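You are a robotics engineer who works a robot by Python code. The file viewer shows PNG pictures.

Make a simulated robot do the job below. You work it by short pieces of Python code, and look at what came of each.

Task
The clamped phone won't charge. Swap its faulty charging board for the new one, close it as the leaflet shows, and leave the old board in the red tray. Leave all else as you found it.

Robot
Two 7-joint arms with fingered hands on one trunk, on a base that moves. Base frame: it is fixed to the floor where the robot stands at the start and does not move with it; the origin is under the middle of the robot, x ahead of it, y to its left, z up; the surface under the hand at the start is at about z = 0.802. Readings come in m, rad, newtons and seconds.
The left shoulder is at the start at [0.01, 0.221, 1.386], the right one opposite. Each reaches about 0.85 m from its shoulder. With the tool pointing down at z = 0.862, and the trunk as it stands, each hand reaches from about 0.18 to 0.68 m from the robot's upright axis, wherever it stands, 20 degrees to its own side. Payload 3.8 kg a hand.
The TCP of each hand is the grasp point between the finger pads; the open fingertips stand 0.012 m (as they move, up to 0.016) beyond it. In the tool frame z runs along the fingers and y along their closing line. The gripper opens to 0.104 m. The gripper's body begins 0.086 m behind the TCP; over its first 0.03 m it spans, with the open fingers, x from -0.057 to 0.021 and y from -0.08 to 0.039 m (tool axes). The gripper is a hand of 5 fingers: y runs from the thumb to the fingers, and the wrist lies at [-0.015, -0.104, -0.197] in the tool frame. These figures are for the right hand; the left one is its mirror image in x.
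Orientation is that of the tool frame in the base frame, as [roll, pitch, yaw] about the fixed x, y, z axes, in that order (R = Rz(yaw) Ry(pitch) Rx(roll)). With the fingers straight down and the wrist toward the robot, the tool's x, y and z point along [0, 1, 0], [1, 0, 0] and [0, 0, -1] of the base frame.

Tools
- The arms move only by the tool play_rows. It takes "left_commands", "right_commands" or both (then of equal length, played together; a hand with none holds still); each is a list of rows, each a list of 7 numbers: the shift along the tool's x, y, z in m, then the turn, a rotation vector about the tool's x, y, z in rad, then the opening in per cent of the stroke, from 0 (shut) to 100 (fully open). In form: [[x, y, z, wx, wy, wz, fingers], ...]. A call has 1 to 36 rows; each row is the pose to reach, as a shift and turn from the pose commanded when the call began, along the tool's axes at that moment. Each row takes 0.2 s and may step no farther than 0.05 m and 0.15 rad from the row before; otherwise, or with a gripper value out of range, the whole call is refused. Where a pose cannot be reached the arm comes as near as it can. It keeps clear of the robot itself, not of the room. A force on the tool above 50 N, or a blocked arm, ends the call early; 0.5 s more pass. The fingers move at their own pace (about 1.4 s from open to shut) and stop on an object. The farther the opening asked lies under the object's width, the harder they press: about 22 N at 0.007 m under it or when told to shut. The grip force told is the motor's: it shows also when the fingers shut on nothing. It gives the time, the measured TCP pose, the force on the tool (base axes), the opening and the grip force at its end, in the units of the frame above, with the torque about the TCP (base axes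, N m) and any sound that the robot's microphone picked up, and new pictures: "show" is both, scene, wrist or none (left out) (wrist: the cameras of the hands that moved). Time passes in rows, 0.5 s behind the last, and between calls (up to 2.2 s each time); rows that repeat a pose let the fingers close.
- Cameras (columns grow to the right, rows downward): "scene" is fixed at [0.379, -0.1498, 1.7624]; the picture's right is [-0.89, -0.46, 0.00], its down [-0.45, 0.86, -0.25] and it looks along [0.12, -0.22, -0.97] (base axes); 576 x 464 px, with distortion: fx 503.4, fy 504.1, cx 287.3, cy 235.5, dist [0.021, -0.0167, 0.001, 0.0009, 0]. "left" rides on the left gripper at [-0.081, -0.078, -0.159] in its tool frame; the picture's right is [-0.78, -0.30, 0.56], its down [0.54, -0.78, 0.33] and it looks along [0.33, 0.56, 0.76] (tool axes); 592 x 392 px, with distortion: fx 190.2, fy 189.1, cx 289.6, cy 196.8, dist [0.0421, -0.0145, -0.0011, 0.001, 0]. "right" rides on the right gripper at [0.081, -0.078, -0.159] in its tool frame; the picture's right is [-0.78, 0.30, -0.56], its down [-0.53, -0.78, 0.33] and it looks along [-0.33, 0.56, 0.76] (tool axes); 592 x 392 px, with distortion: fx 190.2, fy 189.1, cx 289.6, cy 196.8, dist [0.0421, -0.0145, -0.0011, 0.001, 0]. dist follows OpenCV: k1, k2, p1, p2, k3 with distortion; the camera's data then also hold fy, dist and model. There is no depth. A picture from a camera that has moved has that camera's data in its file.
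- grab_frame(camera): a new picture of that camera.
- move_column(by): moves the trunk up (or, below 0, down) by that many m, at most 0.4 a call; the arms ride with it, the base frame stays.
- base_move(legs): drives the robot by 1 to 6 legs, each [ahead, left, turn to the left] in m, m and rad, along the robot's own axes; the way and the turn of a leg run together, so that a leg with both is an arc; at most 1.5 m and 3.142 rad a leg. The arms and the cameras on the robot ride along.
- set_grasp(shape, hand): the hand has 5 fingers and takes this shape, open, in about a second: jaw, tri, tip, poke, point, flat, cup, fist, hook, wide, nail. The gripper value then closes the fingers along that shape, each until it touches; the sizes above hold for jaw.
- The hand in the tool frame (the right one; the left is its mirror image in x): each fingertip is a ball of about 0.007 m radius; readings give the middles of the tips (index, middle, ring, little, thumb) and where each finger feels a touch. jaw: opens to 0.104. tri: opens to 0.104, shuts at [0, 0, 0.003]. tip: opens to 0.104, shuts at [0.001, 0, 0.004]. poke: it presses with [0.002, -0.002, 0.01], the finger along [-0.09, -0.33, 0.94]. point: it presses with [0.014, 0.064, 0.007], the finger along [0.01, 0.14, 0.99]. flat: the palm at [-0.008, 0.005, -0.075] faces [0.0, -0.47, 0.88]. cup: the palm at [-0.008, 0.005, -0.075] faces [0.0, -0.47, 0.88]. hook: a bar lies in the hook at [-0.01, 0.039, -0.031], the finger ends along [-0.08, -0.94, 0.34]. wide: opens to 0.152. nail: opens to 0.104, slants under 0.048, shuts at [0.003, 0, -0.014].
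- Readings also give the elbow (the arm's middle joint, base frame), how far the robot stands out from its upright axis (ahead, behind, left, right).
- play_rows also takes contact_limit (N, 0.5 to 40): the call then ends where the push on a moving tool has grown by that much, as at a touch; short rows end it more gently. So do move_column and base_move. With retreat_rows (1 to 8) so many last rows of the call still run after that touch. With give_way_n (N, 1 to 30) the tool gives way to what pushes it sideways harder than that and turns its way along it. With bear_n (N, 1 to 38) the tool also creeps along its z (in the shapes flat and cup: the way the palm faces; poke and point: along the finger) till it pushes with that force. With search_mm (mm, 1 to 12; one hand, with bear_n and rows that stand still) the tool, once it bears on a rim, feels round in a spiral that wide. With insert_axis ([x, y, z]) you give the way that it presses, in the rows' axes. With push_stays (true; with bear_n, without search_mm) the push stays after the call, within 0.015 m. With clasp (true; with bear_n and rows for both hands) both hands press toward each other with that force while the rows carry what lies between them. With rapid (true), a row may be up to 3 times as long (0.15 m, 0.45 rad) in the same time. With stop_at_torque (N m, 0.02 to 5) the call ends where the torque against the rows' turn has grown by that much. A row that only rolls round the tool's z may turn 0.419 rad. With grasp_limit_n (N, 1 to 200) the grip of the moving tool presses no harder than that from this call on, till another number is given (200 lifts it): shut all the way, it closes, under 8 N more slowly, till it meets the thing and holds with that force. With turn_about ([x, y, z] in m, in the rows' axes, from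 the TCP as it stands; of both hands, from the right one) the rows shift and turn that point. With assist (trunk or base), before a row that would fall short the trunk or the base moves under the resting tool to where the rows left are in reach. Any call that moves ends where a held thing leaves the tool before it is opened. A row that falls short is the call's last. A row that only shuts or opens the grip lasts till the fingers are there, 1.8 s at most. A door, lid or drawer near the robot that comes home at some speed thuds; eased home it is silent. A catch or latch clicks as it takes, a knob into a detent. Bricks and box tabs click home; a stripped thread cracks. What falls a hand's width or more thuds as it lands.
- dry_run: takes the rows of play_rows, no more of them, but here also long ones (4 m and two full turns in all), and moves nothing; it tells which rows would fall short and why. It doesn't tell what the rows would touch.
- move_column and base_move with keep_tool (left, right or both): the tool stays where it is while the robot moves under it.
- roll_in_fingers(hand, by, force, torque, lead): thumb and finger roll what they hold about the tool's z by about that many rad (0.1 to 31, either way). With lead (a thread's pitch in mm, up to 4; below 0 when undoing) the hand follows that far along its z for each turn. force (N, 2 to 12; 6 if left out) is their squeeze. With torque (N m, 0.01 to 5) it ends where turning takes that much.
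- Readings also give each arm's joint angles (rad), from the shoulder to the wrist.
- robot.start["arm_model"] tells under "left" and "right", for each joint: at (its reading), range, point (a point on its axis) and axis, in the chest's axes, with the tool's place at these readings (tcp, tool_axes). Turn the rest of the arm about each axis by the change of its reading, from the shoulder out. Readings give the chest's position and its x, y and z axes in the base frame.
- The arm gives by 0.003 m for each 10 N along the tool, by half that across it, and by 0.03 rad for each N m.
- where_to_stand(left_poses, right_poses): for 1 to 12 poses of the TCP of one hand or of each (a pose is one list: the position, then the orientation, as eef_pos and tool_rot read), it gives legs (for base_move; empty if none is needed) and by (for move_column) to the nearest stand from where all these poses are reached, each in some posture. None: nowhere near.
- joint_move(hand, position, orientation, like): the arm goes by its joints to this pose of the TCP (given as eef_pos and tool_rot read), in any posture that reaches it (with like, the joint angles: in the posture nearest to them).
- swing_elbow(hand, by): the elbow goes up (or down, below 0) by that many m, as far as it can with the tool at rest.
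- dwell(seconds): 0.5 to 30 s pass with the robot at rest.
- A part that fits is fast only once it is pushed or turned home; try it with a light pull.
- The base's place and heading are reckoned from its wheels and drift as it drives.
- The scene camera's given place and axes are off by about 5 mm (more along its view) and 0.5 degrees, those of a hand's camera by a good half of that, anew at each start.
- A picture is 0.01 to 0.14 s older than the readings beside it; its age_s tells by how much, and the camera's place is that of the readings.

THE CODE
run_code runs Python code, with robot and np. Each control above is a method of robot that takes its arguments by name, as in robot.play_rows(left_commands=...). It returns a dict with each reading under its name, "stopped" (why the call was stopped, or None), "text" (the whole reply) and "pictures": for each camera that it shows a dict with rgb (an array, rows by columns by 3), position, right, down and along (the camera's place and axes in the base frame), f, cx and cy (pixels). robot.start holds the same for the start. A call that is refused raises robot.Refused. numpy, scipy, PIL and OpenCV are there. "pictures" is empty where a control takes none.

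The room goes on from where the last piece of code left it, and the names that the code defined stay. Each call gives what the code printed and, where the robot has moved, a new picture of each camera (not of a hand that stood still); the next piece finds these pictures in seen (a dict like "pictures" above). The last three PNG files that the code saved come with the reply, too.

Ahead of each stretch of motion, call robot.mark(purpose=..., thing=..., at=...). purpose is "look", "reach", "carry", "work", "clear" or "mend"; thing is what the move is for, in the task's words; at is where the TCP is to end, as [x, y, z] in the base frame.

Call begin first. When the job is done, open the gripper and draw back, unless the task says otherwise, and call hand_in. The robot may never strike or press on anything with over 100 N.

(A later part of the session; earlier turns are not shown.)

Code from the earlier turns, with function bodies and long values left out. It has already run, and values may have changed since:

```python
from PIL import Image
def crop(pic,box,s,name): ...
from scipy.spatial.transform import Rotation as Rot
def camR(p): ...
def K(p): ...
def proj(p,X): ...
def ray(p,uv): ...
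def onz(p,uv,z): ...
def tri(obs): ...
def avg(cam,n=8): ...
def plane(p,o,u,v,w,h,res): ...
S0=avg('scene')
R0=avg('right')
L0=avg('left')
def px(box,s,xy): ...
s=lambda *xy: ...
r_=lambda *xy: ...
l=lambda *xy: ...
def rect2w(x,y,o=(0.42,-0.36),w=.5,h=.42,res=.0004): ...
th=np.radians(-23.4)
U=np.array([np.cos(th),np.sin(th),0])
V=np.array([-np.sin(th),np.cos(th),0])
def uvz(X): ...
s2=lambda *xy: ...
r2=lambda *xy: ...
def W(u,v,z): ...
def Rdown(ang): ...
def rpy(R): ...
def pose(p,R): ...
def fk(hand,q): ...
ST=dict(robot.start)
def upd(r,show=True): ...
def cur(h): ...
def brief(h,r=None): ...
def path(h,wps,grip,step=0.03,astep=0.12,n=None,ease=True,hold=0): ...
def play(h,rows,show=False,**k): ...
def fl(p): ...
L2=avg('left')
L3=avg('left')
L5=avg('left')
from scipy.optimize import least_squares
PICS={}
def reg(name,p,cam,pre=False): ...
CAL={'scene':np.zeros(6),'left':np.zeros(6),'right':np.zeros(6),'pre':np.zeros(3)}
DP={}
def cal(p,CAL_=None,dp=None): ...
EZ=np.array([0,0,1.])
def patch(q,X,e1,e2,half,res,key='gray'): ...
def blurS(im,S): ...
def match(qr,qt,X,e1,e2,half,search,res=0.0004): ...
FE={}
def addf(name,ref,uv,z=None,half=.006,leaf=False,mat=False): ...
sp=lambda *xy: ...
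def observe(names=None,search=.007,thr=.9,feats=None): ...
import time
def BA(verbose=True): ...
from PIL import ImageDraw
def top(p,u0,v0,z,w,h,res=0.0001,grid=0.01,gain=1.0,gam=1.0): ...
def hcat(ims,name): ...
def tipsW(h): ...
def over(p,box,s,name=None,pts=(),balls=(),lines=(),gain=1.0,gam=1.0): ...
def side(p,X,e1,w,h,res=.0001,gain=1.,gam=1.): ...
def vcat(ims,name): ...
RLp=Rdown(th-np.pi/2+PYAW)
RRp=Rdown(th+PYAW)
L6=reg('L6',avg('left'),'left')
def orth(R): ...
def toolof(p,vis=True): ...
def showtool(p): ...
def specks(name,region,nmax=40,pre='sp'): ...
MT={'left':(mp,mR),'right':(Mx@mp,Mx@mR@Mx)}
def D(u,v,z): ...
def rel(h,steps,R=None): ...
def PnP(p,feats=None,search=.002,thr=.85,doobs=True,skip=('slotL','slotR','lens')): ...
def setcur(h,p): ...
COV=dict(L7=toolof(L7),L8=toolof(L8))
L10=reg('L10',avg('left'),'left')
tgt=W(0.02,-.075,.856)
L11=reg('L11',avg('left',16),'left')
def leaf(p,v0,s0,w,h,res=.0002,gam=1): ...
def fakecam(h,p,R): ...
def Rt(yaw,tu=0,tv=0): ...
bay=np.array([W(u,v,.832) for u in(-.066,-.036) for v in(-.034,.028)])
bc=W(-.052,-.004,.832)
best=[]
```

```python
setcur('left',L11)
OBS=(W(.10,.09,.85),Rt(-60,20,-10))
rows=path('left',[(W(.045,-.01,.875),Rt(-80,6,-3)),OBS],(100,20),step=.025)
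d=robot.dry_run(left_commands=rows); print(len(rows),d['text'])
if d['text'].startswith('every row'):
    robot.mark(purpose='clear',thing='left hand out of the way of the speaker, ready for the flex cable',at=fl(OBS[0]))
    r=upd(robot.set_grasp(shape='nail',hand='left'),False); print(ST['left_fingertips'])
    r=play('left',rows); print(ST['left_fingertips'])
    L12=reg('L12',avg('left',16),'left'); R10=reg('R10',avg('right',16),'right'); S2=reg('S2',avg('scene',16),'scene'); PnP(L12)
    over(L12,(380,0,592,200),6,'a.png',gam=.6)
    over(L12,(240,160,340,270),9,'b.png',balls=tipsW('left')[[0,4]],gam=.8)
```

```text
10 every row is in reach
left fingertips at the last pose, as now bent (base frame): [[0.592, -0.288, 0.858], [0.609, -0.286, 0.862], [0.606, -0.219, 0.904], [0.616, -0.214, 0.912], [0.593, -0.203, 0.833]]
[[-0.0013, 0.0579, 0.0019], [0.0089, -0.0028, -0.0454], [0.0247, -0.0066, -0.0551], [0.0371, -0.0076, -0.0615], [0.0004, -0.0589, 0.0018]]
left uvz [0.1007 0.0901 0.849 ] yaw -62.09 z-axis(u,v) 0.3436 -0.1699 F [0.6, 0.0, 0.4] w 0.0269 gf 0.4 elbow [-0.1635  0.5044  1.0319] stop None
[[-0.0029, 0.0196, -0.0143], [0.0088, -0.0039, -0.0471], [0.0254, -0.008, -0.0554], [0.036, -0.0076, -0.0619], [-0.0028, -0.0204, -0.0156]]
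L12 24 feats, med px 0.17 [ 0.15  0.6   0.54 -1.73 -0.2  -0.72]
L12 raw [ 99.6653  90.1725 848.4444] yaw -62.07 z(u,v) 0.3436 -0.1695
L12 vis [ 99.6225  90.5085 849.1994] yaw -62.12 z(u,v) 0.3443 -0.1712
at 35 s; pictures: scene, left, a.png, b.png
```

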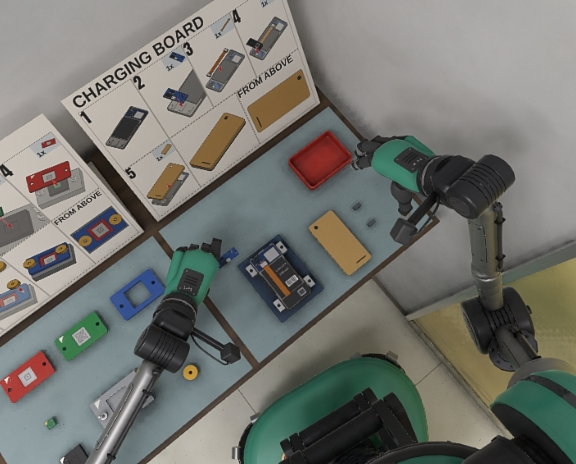

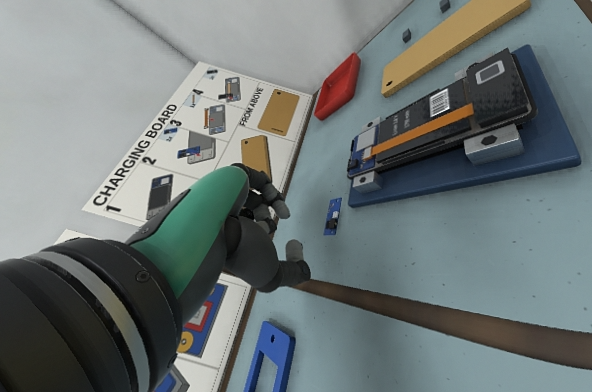

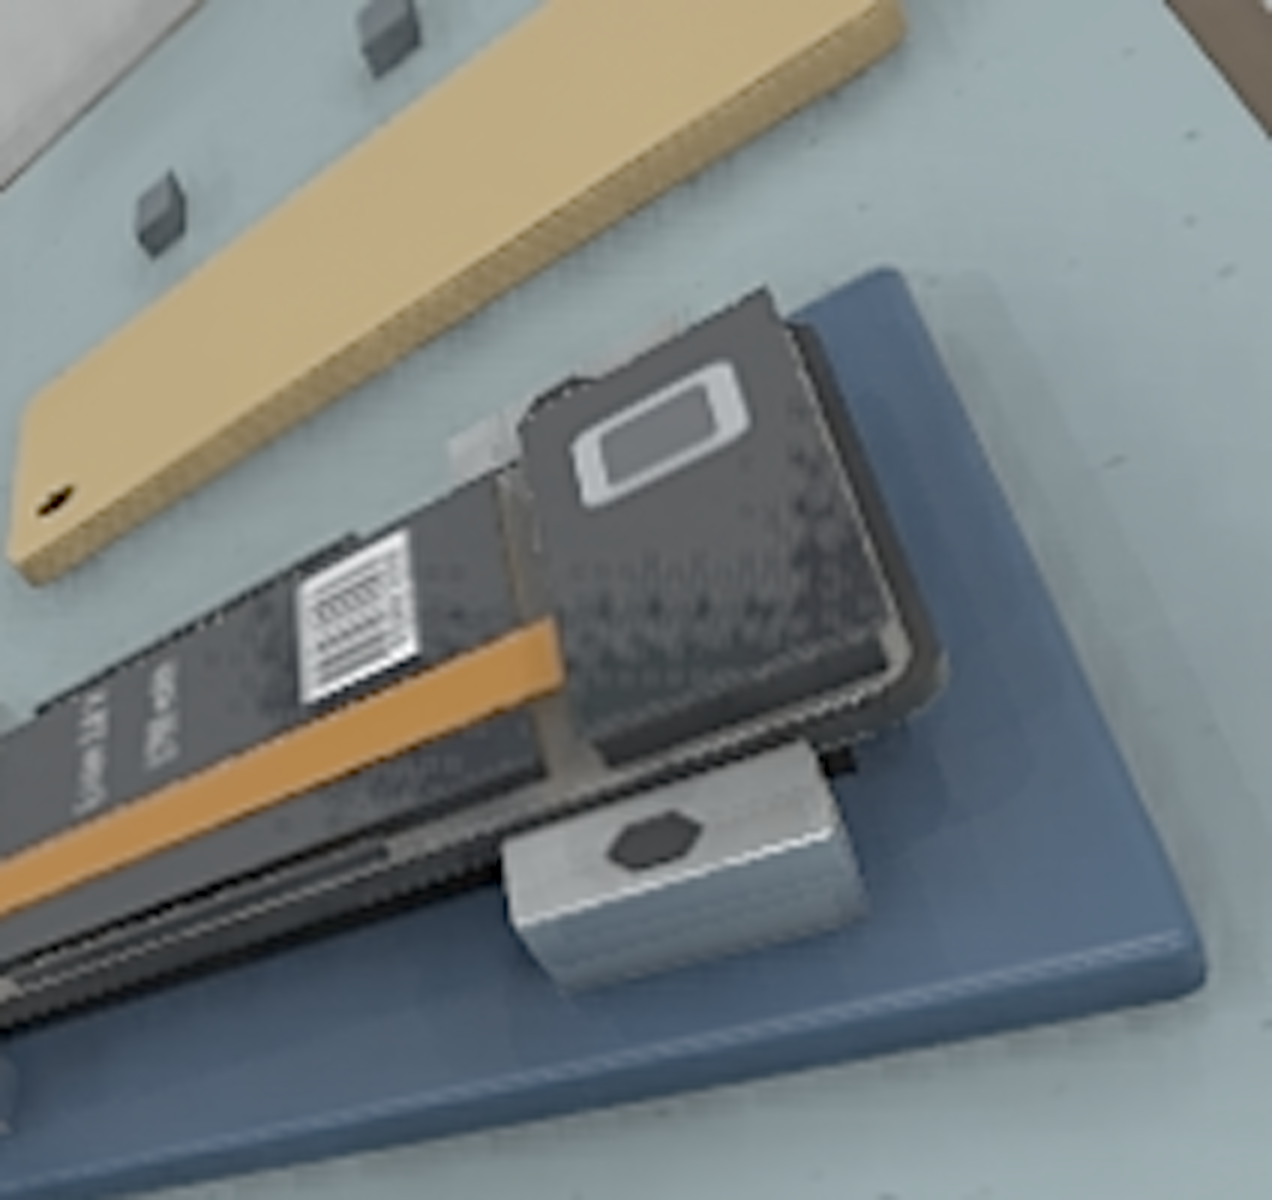

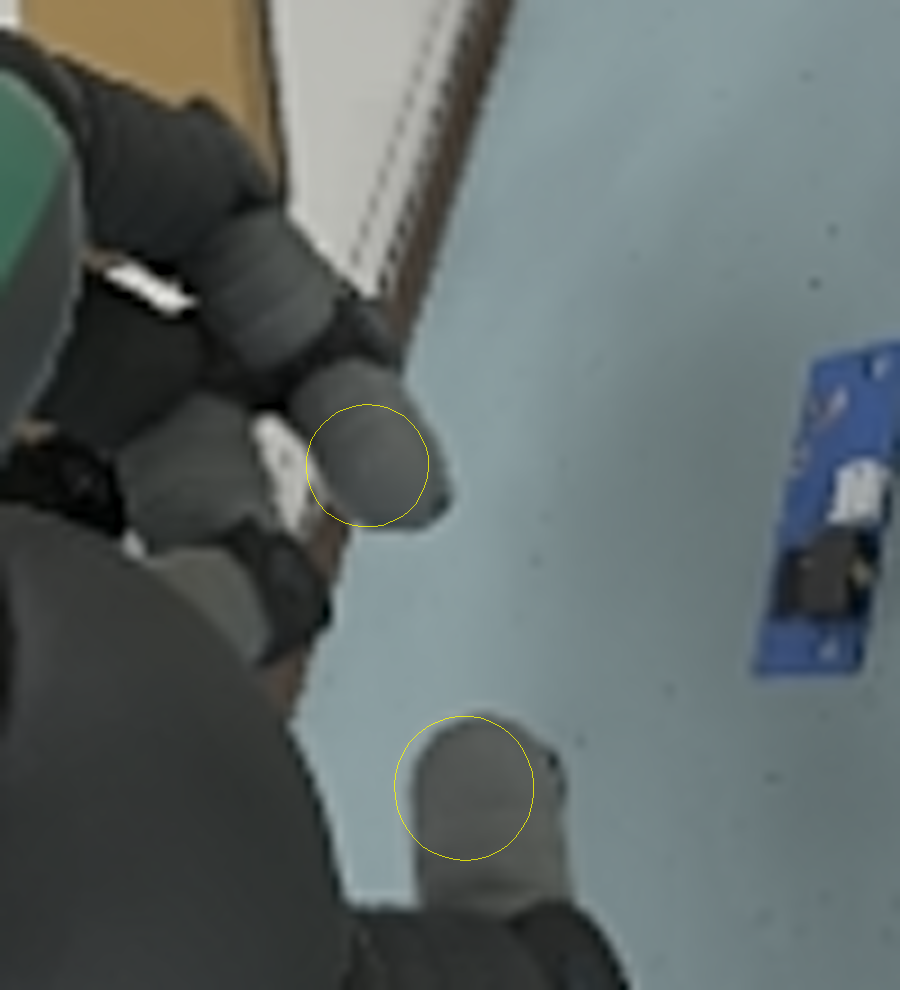

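```python
for k in('lens','slotL','slotR'): FE[k]['gone']=True
def addw(name,ref,u,v,z,half): addf(name,ref,proj(cal(PICS[ref]),W(u*1e-3,v*1e-3,z))[0],z,half)
for n,u,v,hf in [('ring',-52.3,-15.7,.009),('barL',-24.5,-5,.007),('barR',-24.5,-24,.007),('txt1',3,-8,.008),('txt2',3,-20,.008),('shield',30,-7,.004),('shield2',47,-6,.004),('plug',33,6.5,.007)]: addw(n,'L11',u,v,.833,hf)
for n,u,v in [('sUL',36.5,31.7),('sLL',-45,32.5),('sLR',-45.6,-39.5)]: addw(n,'L11',u,v,.833,.005); FE[n]['X']=onz(cal(L11),FE[n]['uv'],.826)[0]
print(specks('L11',lambda X:-.1<X[0]<.2 and -.3<X[1]<.12,30),specks('L12',lambda X:-.1<X[0]<.2 and -.1<X[1]<.12,20))
inner=['ring','barL','barR','txt1','txt2','shield','shield2','plug']
observe(['L9','L10','L12','R9','R10','S2'],search=.006,thr=.8,feats=inner)
observe(list(PICS),search=.002,thr=.88,feats=['sUL','sLL','sLR'])
new=[k for k in FE if k.startswith('spL11') or k.startswith('spL12')]
observe([n for n in PICS if n[0]=='L'],search=.002,thr=.8,feats=new)
observe(['L9','L10','L11','L12','R9','R10'],search=.003,thr=.88,feats=[k for k,f in FE.items() if k not in inner and k not in new and not f.get('gone')])
for k in inner: print(k,list(FE[k]['obs']))
# faster BA with sparsity
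def BA(verbose=True,names=None):
    use=[n for n in PICS if sum(n in f['obs'] for f in FE.values())>=4]
    ks=[k for k,f in FE.items() if sum(n in use for n in f['obs'])>=(3 if k[:2] in('lf','sp') else 2)]; ns=[n for n in use if PICS[n]['cam']!='scene']
    x=np.r_[CAL['scene'],CAL['left'],CAL['right'],CAL['pre'],np.concatenate([DP.get(n,np.zeros(6)) for n in ns]),np.concatenate([FE[k]['X'] for k in ks])]
    o=21+6*len(ns); off={'scene':0,'left':6,'right':12}
    ob={n:np.array([i for i,k in enumerate(ks) if n in FE[k]['obs']],int) for n in use}
    uvs={n:np.array([FE[ks[i]]['obs'][n] for i in ob[n]]) for n in use}; mi=[i for i,k in enumerate(ks) if FE[k]['mat']]
    def un(x): return {'scene':x[:6],'left':x[6:12],'right':x[12:18],'pre':x[18:21]},{n:x[21+6*i:27+6*i] for i,n in enumerate(ns)},x[o:].reshape(-1,3)
    def f(n,x):
        c,dp,X=un(x); return proj(cal(PICS[n],c,dp.get(n,np.zeros(6))),X[ob[n]])-uvs[n]
    pri=np.r_[.004,.004,.007,[.007]*3,[.003]*3,[.005]*3,[.003]*3,[.005]*3,.005,.005,.01,([.0005]*3+[.001]*3)*len(ns)]
    for it in range(12):
        H=np.zeros((len(x),len(x))); g=np.zeros(len(x)); H[range(o),range(o)]+=1/pri**2; g[:o]+=x[:o]/pri**2; E={}
        for n in use:
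            e=f(n,x); E[n]=e; J=np.zeros((e.size,len(x))); cols=list(range(off[PICS[n]['cam']],off[PICS[n]['cam']]+6))
            if PICS[n]['pre']: cols+=[18,19,20]
            if n in ns: cols+=list(range(21+6*ns.index(n),27+6*ns.index(n)))
            for c_ in cols: y=x.copy(); y[c_]+=1e-6; J[:,c_]=(f(n,y)-e).ravel()/1e-6
            for a in range(3):
                y=x.copy(); y[o+a::3]+=1e-6; d=(f(n,y)-e)/1e-6
                for b in range(2): J[2*np.arange(len(e))+b,o+3*ob[n]+a]=d[:,b]
            w=np.repeat(1/(.13**2)/(1+(e**2).sum(1)/.13**2/4),2); H+=J.T@(J*w[:,None]); g+=J.T@(w*e.ravel())
        A=np.zeros((len(mi)+1,len(x))); zi=o+3*np.array(mi)+2; A[:-1][:,zi]=(np.eye(len(mi))-1/len(mi))/.0003; A[-1,zi]=1/len(mi)/.001
        rr=A@x; rr[-1]-=ZMAT/.001; H+=A.T@A; g+=A.T@rr; H[range(o,len(x)),range(o,len(x))]+=1e3
        dx=-np.linalg.solve(H,g); x=x+dx
        if abs(dx[:o]).max()<5e-6: break
    c,dp,X=un(x); CAL.update(c); DP.update(dp)
    for k,xx in zip(ks,X): FE[k]['X']=xx
    sd=np.sqrt(np.diag(np.linalg.inv(H)))
    if verbose:
        for i,k in enumerate(c): print(k,c[k]*1e3,'+-',np.round(sd[6*i:6*i+len(c[k])]*1e3,2))
        for n,e in E.items():
            if names is None or n in names: print(n,len(e),'med px %.2f'%np.median(np.linalg.norm(e,axis=1)),np.round(dp.get(n,np.zeros(6))*1e3,2))
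        for i,k in enumerate(ks):
            if k[:2] not in('lf','sp') and k[0]!='m': print(k,np.round(uvz(X[i])[0]*1e3,2),len(FE[k]['obs']))
ZMAT=.802
t=time.time(); BA(False); observe(['L9','L10','L12','R9','R10','S2'],search=.002,thr=.85,feats=inner); BA(); print(time.time()-t)
```

```text
30 20
ring ['L11', 'L12', 'R9', 'R10', 'S2']
barL ['L11', 'L12', 'R9', 'R10', 'S2']
barR ['L11', 'L12', 'R9', 'R10', 'S2']
txt1 ['L11', 'L12', 'R9', 'R10', 'S2']
txt2 ['L11', 'L12', 'R9', 'R10', 'S2']
shield ['L11', 'L12', 'R10', 'S2']
shield2 ['L11', 'L12', 'R10', 'S2']
plug ['L11', 'L12', 'R9', 'R10', 'S2']
scene [-1.2056  0.8124 -4.9511 -3.1974 -4.7291  3.0233] +- [0.97 1.29 1.31 1.29 1.03 1.5 ]
left [ 0.3539 -0.6158 -3.3987 -0.9463  5.5865  6.3834] +- [0.51 0.42 0.6  0.98 0.74 1.18]
right [-0.0123  1.9106  2.6265  0.8219 -0.5117  2.0303] +- [0.7  0.52 0.66 1.02 0.84 1.28]
pre [0.4617 2.2828 3.1949] +- [0.4  0.4  0.67]
S0 48 med px 0.08 [0. 0. 0. 0. 0. 0.]
R0 40 med px 0.09 [-0.12 -0.4   0.08  0.19 -2.41 -0.63]
L0 50 med px 0.18 [-0.2  -0.13 -0.44  0.28  0.81 -0.31]
R1 38 med px 0.05 [0.33 0.56 0.69 0.41 0.06 0.84]
R2 39 med px 0.05 [-0.63  0.04  0.2   1.48  0.04  0.27]
L2 45 med px 0.14 [ 0.19 -0.11 -0.67 -0.04  0.43  0.01]
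L3 50 med px 0.18 [ 0.65  0.67 -0.09  0.89 -0.28  0.29]
L4 57 med px 0.15 [-0.21 -0.35  0.35  0.38  0.71  0.24]
R3 37 med px 0.04 [-0.02 -0.35 -0.17  0.19 -0.19  0.71]
L5 73 med px 0.12 [-0.2   0.07  0.03  0.86 -0.76  0.13]
R4 31 med px 0.05 [ 0.14  0.08 -0.21 -0.35  0.69 -0.44]
L6 79 med px 0.08 [ 0.87  0.09 -0.25 -0.16 -0.66 -0.43]
R5 40 med px 0.04 [ 0.06  0.07 -0.24 -0.59  0.67 -0.4 ]
L7 75 med px 0.11 [ 0.4  -0.06  0.39  0.81  0.4  -0.26]
L8 71 med px 0.09 [-0.16 -0.18  0.65 -1.35  0.15  1.14]
L9 10 med px 0.08 [-0.07 -0.44  0.37  0.07 -0.22 -0.79]
L10 4 med px 0.18 [-0.65  0.12 -0.18 -0.02  0.6  -0.49]
L11 51 med px 0.13 [-1.03 -0.23 -0.55 -1.89  1.13  1.37]
R9 45 med px 0.05 [ 0.17 -0.22 -0.15  0.11  0.53  0.03]
L12 56 med px 0.07 [ 0.29  0.65  0.39 -0.44 -0.82 -0.56]
R10 49 med px 0.06 [ 0.2   0.1  -0.29 -0.54  0.55 -0.33]
S2 11 med px 0.06 [0. 0. 0. 0. 0. 0.]
UL [ 40.69  32.72 827.33] 9
UR [ 40.34 -41.29 827.15] 4
LR [-43.62 -40.84 825.97] 7
LL [-43.58  33.18 826.69] 19
lens [ 50.43  13.01 835.94] 9
slotL [-53.48  -3.97 836.12] 11
slotR [-53.52 -23.95 836.16] 11
nbR [ 95.    34.06 802.11] 12
nbL [ 96.17  71.27 803.37] 13
ring [-51.1  -15.66 834.33] 5
barL [-23.07  -4.94 831.88] 5
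barR [-22.83 -24.3  831.47] 5
txt1 [  4.46  -7.86 831.86] 5
txt2 [  4.63 -20.07 831.5 ] 5
shield [ 31.96  -6.81 831.27] 4
shield2 [ 49.06  -5.76 831.32] 4
plug [ 33.89   6.78 833.18] 5
sUL [ 40.59  32.7  826.97] 12
sLL [-43.39  33.16 826.94] 21
sLR [-43.67 -41.   826.96] 9
4.801344633102417
at 35 s; pictures: none, as the robot has not moved
```

```python
vcat([top(p,-.05,-.004,.8343,.075,.036,.00007,grid=.005,gam=.55) for p in (L11,L12)],'a.png')
vcat([side(L12,W(-.045,.0225,.828),-U,.05,.02,.00004,gam=.55),side(L12,W(-.045,.012,.83),-U,.05,.015,.00004,gam=.55)],'b.png')
top(L12,.095,.052,.8028,.07,.04,.00007,grid=.005,gam=.8).save('c.png')
```

```text
at 35 s; pictures: a.png, b.png, c.png
```

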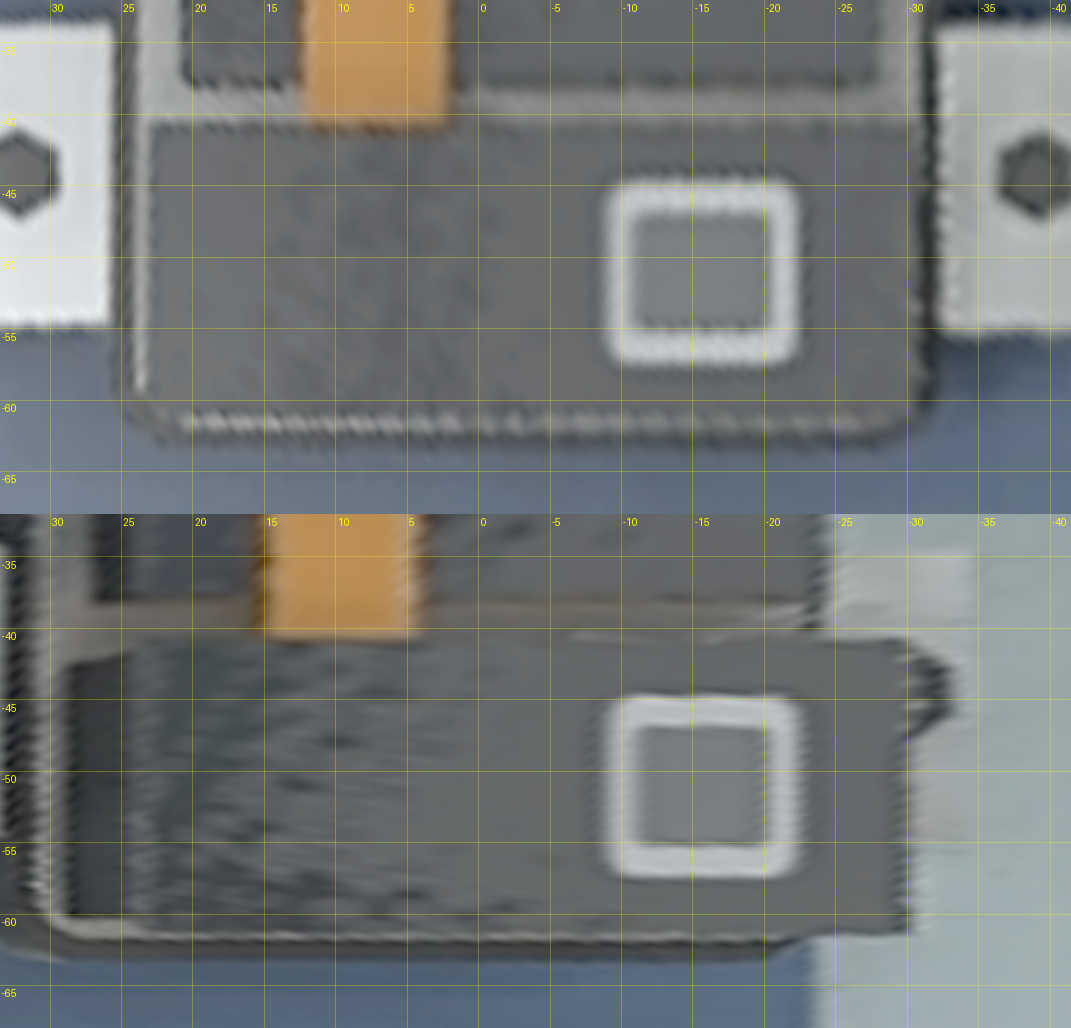

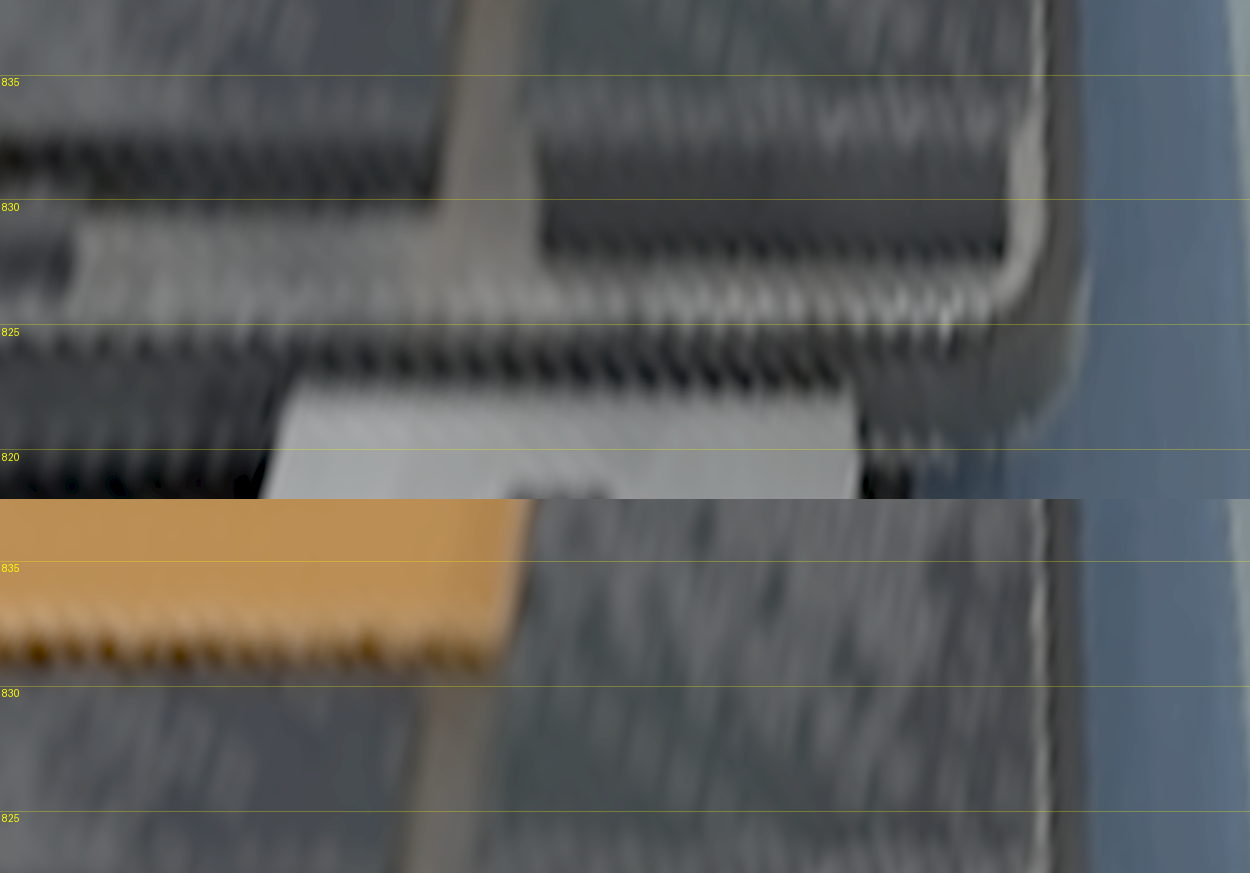

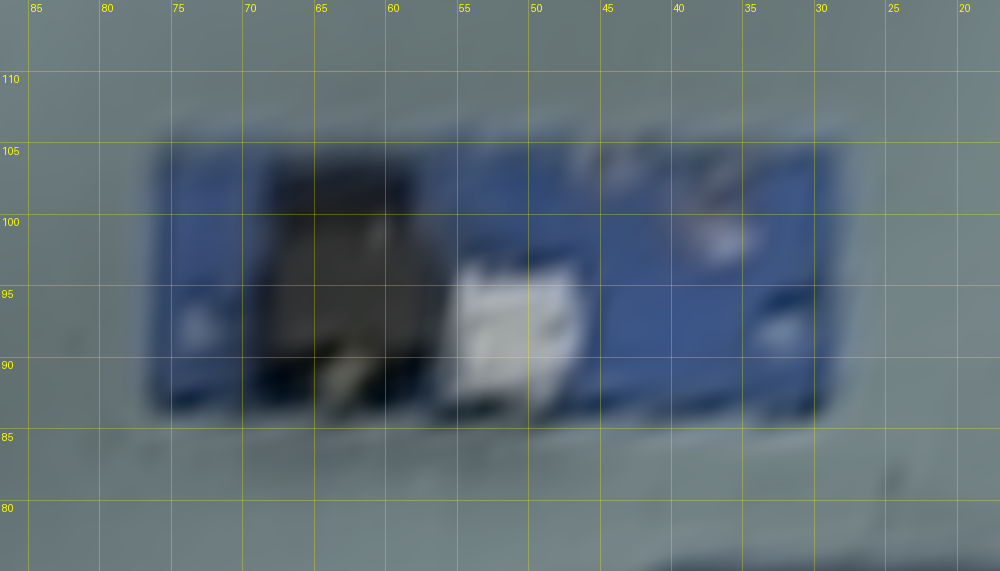

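```python
setcur('right',R10)
tgt=W(-.051,-.009,.842)
rows=path('right',[(W(-.045,-.04,.895),RRp),(tgt,RRp)],(100,29,0,.7),step=.025)
d=robot.dry_run(right_commands=rows); print(len(rows),d['text'])
if d['text'].startswith('every row'):
    robot.mark(purpose='reach',thing='speaker that covers the charging board',at=fl(tgt))
    r=upd(robot.set_grasp(shape='nail',hand='right'),False)
    r=play('right',rows); print(ST['right_fingertips'],ST['left_fingertips'],ST['left_grip_width'])
    L13=reg('L13',avg('left',12),'left'); R11=reg('R11',avg('right',16),'right'); PnP(L13); PnP(R11)
    setcur('right',R11)
    over(L13,(420,0,592,170),7,'a.png',gam=.6,balls=tipsW('right')[[0,4]])
    over(R11,(200,130,400,320),6,'b.png',balls=tipsW('right')[[0,4]],gam=.6)
```

```text
13 every row is in reach
right fingertips at the last pose, as now bent (base frame): [[0.474, -0.294, 0.838], [0.468, -0.31, 0.837], [0.461, -0.325, 0.841], [0.453, -0.338, 0.86], [0.364, -0.252, 0.839]]
right uvz [-0.0508 -0.0092  0.8401] yaw -0.37 z-axis(u,v) 0.0016 -0.0040 F [-0.6, -0.5, 0.6] w 0.0308 gf 0.2 elbow [-0.376  -0.216   0.8871] stop None
[[0.0029, 0.0223, -0.0137], [-0.0091, -0.0046, -0.0471], [-0.0248, -0.0071, -0.0556], [-0.0362, -0.0081, -0.0617], [0.0019, -0.0233, -0.0157]] [[-0.0034, 0.0182, -0.0142], [0.009, -0.0042, -0.0475], [0.0246, -0.0071, -0.0543], [0.0361, -0.0092, -0.0619], [-0.003, -0.0179, -0.015]] 0.021
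L13 59 feats, med px 0.11 [ 0.26  0.73  0.51 -0.35 -0.79 -0.63]
L13 raw [ 99.5795  90.0053 848.2085] yaw -62.09 z(u,v) 0.3431 -0.1688
L13 vis [ 99.5824  90.6783 848.8547] yaw -62.14 z(u,v) 0.3437 -0.1690
R11 58 feats, med px 0.18 [-0.92  1.2   0.47 -0.28  0.51 -0.39]
R11 raw [-49.7704  -9.6616 842.1245] yaw -0.40 z(u,v) 0.0023 -0.0018
R11 vis [-51.1753  -9.0312 842.5996] yaw -0.43 z(u,v) 0.0019 -0.0023
at 39 s; pictures: scene, right, left, a.png, b.png
```

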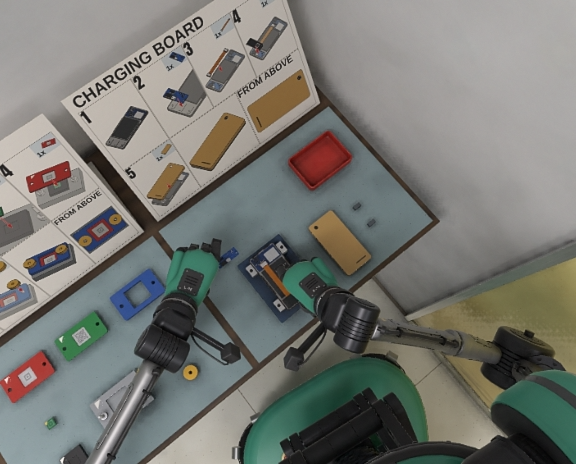

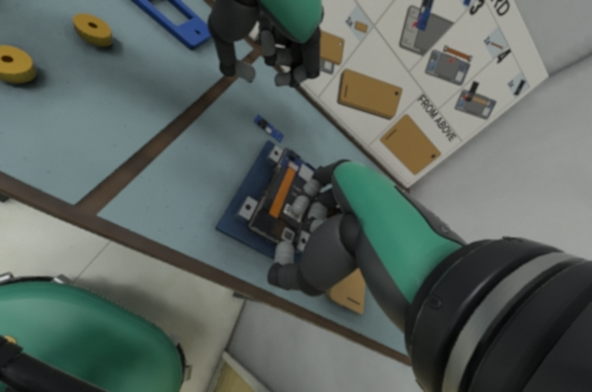

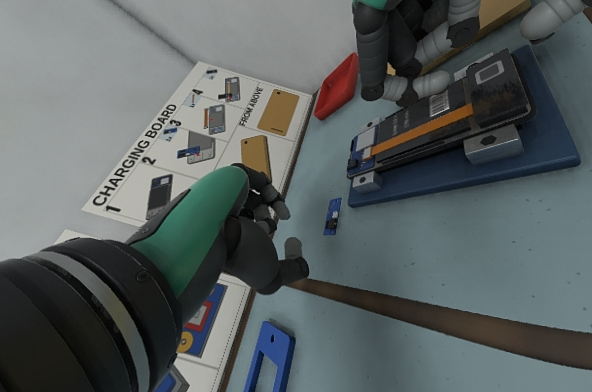

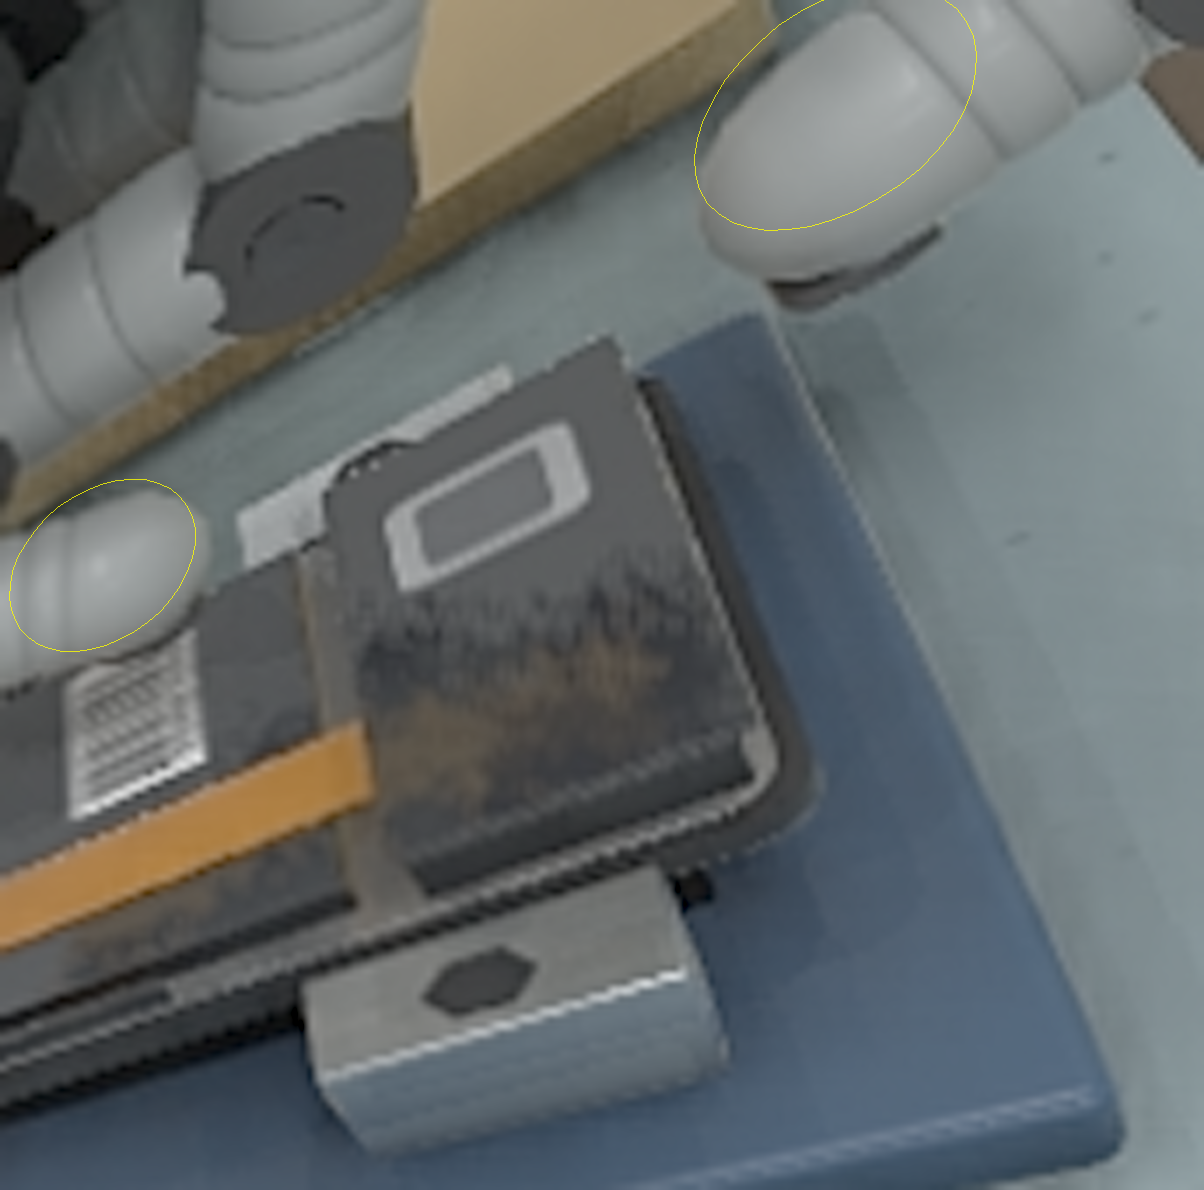

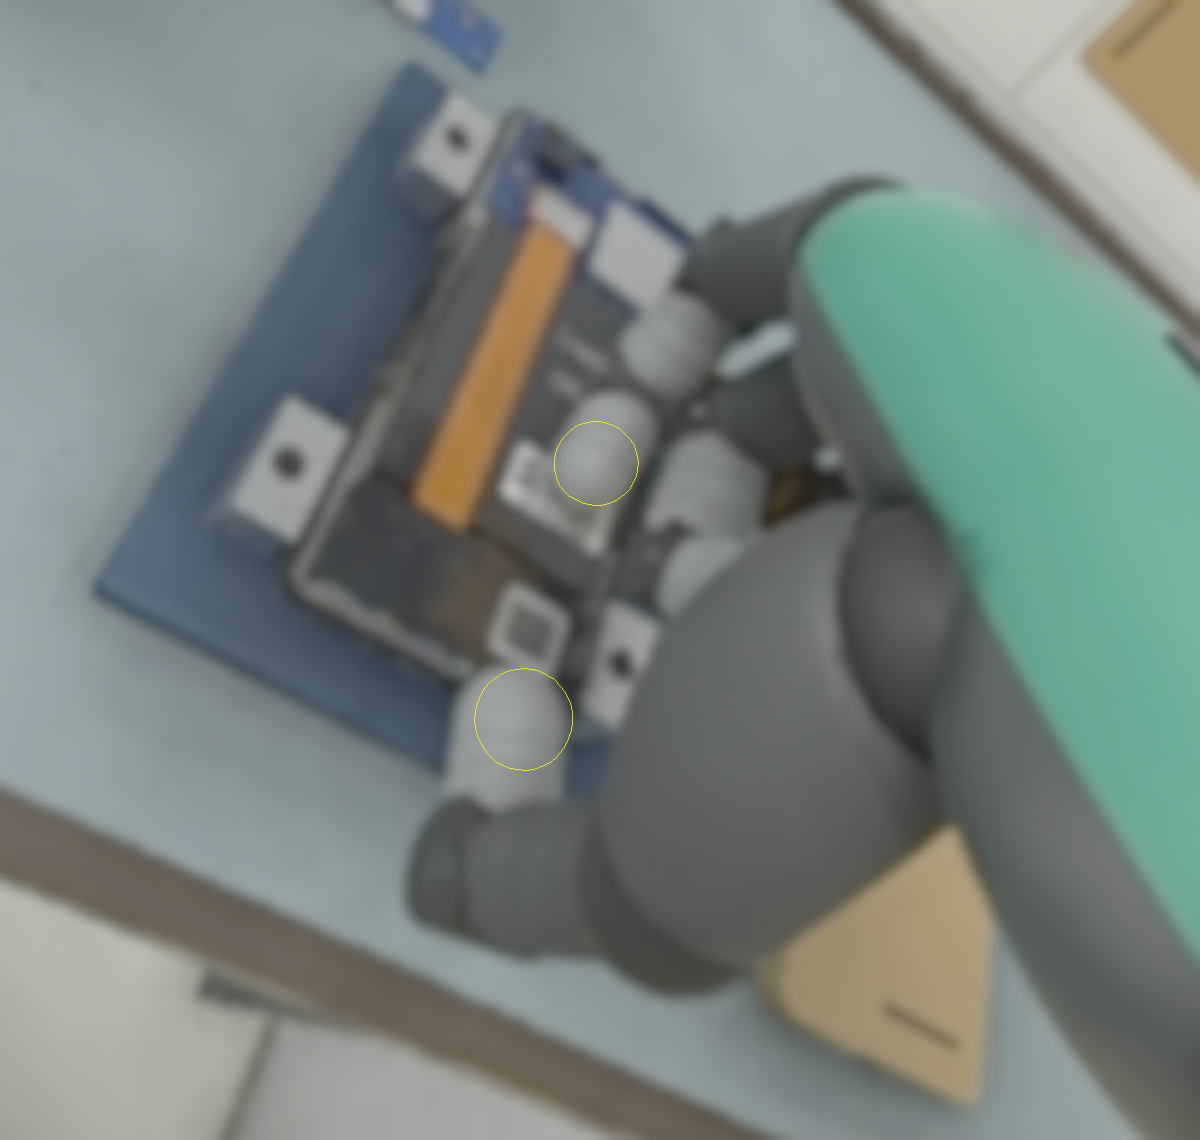

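```python
def sideu(p,u0,v0,z0,w,h,res=.0001,gam=.6,grid=.005):
    """vertical plane v=v0 seen from the left (+v): picture right = -u"""
    im=plane(cal(p),W(u0,v0,z0),-U,-EZ,w,h,res); im=Image.fromarray((255*(im/255.)**gam).astype(np.uint8)); d=ImageDraw.Draw(im,'RGBA')
    for z in np.arange(np.ceil((z0-h/2)/grid),(z0+h/2)/grid)*grid:
        y=(z0+h/2-z)/res; d.line([0,y,im.width,y],fill=(255,255,0,60)); d.text((2,y+1),'%d'%round(z*1e3),fill=(255,255,0,255))
    for u in np.arange(np.ceil((u0-w/2)/grid),(u0+w/2)/grid)*grid:
        x=(u0+w/2-u)/res; d.line([x,0,x,im.height],fill=(255,255,0,60)); d.text((x+2,2),'%d'%round(u*1e3),fill=(255,255,0,255))
    return im
print(uvz(tipsW('right'))*1e3)
sideu(L13,-.04,-.006,.856,.12,.06,.00008).save('a.png')
sideu(L13,-.04,-.001,.856,.12,.06,.00008).save('b.png')
# left hand's fingers seen by the right camera
print(uvz(tipsW('left'))*1e3)
over(R11,(190,0,340,100),9,'c.png',balls=tipsW('left')[[0,4]],gam=.6)
```

```text
[[-28.8803  -6.2656 856.3356]
 [-55.9321 -17.9888 889.7113]
 [-58.5649 -33.6503 898.2422]
 [-59.6613 -45.0285 904.3662]
 [-74.4902  -6.9221 858.2506]]
[[100.8788  75.402  867.0805]
 [ 89.779  106.2314 893.3627]
 [ 99.0748 117.8988 902.0501]
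 [105.0549 126.9049 910.8562]
 [ 84.9461 106.0056 856.4231]]
at 39 s; pictures: a.png, b.png, c.png
```

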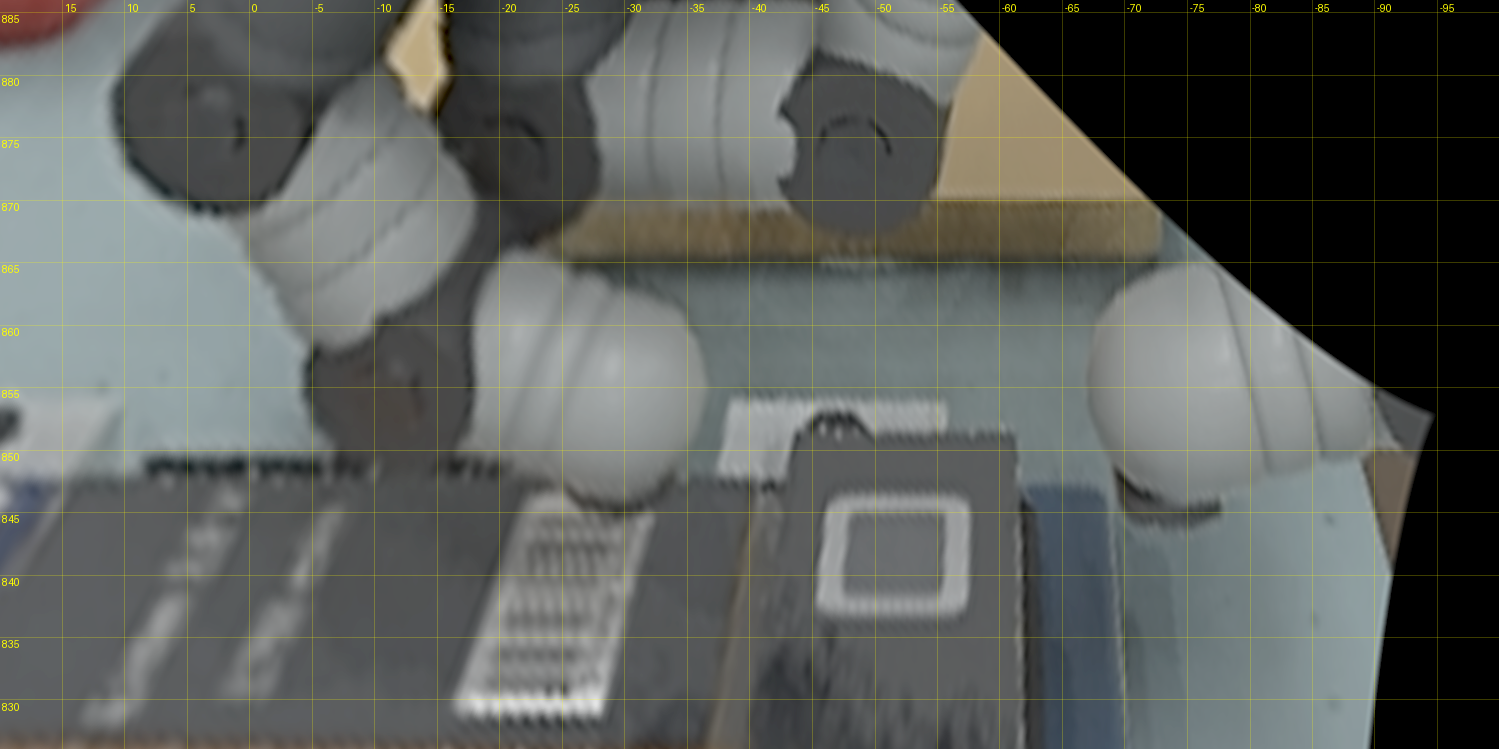

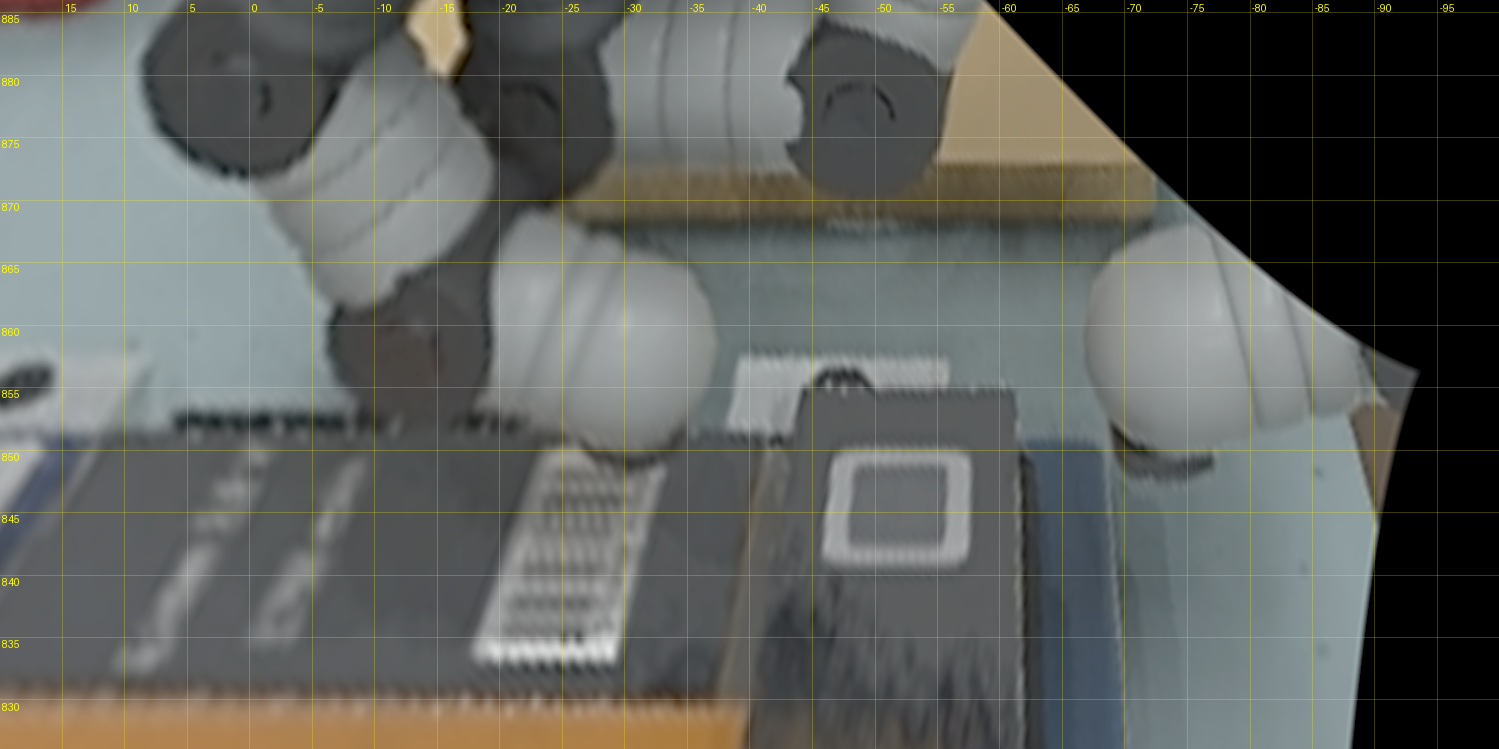

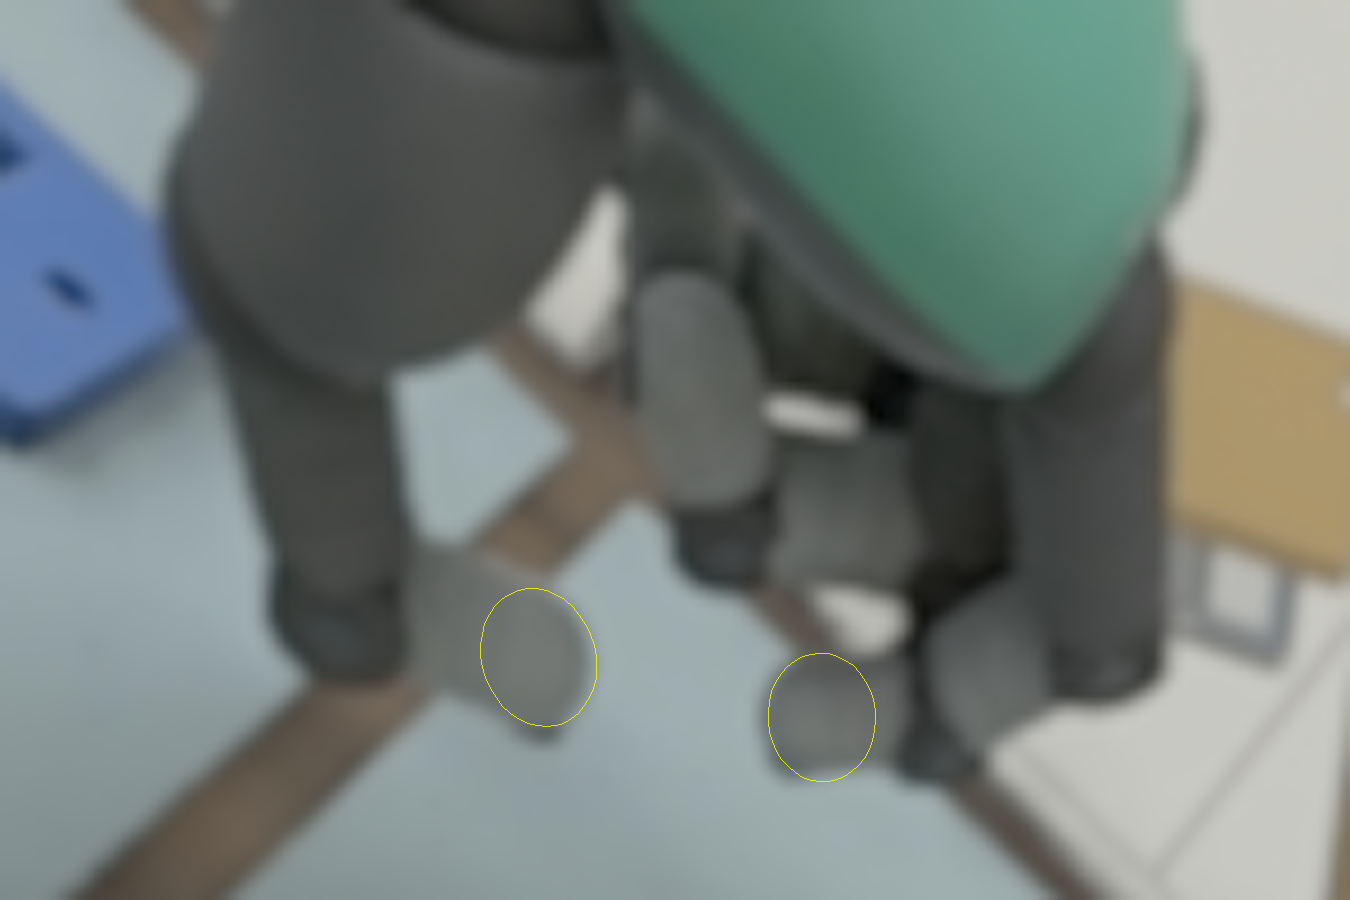

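```python
robot.mark(purpose='reach',thing='speaker that covers the charging board',at=fl(W(-.0505,-.009,.826)))
r=play('right',rel('right',[(.6,0,-z,29) for z in (4,8,11,13,14.5,15.5,16.5,17.5,18.5,19.5,20.5)]),True,contact_limit=2.0)
L14=reg('L14',avg('left',8),'left'); R12=reg('R12',avg('right',12),'right'); PnP(R12); DP['L14']=DP['L13']; L14['position']=L13['position']; L14['right'],L14['down'],L14['along']=L13['right'],L13['down'],L13['along']
sideu(L14,-.045,-.006,.843,.09,.045,.00007).save('a.png')
```

```text
clock: 41.6
left_eef_pos: [0.5959, -0.2462, 0.849]
left_tool_rot: [2.81, -0.215, 0.151]
left_wrist_force: [-0.1, 0.2, -0.4]
left_moment: [0.01, 0.0, 0.0]
left_grip_width: 0.021
left_gripper_force: 0.0
left_shape: nail
left_fingertips: [[-0.0034, 0.0182, -0.0142], [0.009, -0.0042, -0.0475], [0.0246, -0.0071, -0.0543], [0.0361, -0.0092, -0.0619], [-0.003, -0.0179, -0.015]]
left_joint angles: [0.983, 0.897, -1.22, 1.946, 0.668, -0.581, 0.251]
left_elbow: [0.5211, 0.2413, 1.0335]
right_eef_pos: [0.4188, -0.2769, 0.8244]
right_tool_rot: [3.138, 0.004, 1.156]
right_wrist_force: [0.2, 0.2, 2.6]
right_moment: [0.0, -0.06, -0.05]
right_grip_width: 0.0303
right_gripper_force: 0.1
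right_shape: nail
right_fingertips: [[0.0029, 0.0223, -0.0137], [-0.0091, -0.0046, -0.0471], [-0.0248, -0.0071, -0.0556], [-0.0362, -0.0081, -0.0617], [0.0019, -0.0233, -0.0157]]
right_touch: [[0.0061, 0.018, -0.0068], -, -, -, -]
right_joint angles: [0.244, 0.4, -0.682, 2.281, 0.007, -1.573, 0.651]
right_elbow: [0.0319, -0.3361, 0.8871]
right joints allow a turn about the tool's z of: [1.047, -4.189]
trunk travel left (down, up): [-0.237, 0.22]
robot x, y, heading: [0.1138, -0.0153, -0.559]
stands out: [0.568, 0.377, 0.505, 0.386]
chest position: [0.1201, -0.0193, 1.1639]
chest axes: [[0.8389, -0.5292, -0.1274], [0.5335, 0.8458, -0.0001], [0.1078, -0.0679, 0.9919]]
stopped in row 10 (right hand): the force on the tool changed by as much as was asked; the commanded pose now lies on the row's line, as far along as the tool got
right uvz [-0.05   -0.0084  0.8244] yaw -0.37 z-axis(u,v) 0.0036 -0.0040 F [0.2, 0.2, 2.6] w 0.0303 gf 0.1 elbow [-0.3815 -0.2164  0.8871] stop stopped in row 10 (right hand): the force on the tool changed by as much as was asked; the commanded pose now lies on the row's line, as far along as the tool got
R12 54 feats, med px 0.18 [ 0.05  0.18  0.33 -0.6   0.07 -0.78]
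R12 raw [-49.9981  -8.7039 826.8449] yaw -0.39 z(u,v) 0.0035 -0.0009
R12 vis [-50.0585  -8.6673 827.2391] yaw -0.43 z(u,v) 0.0036 -0.0015
at 42 s; pictures: scene, right, a.png
```

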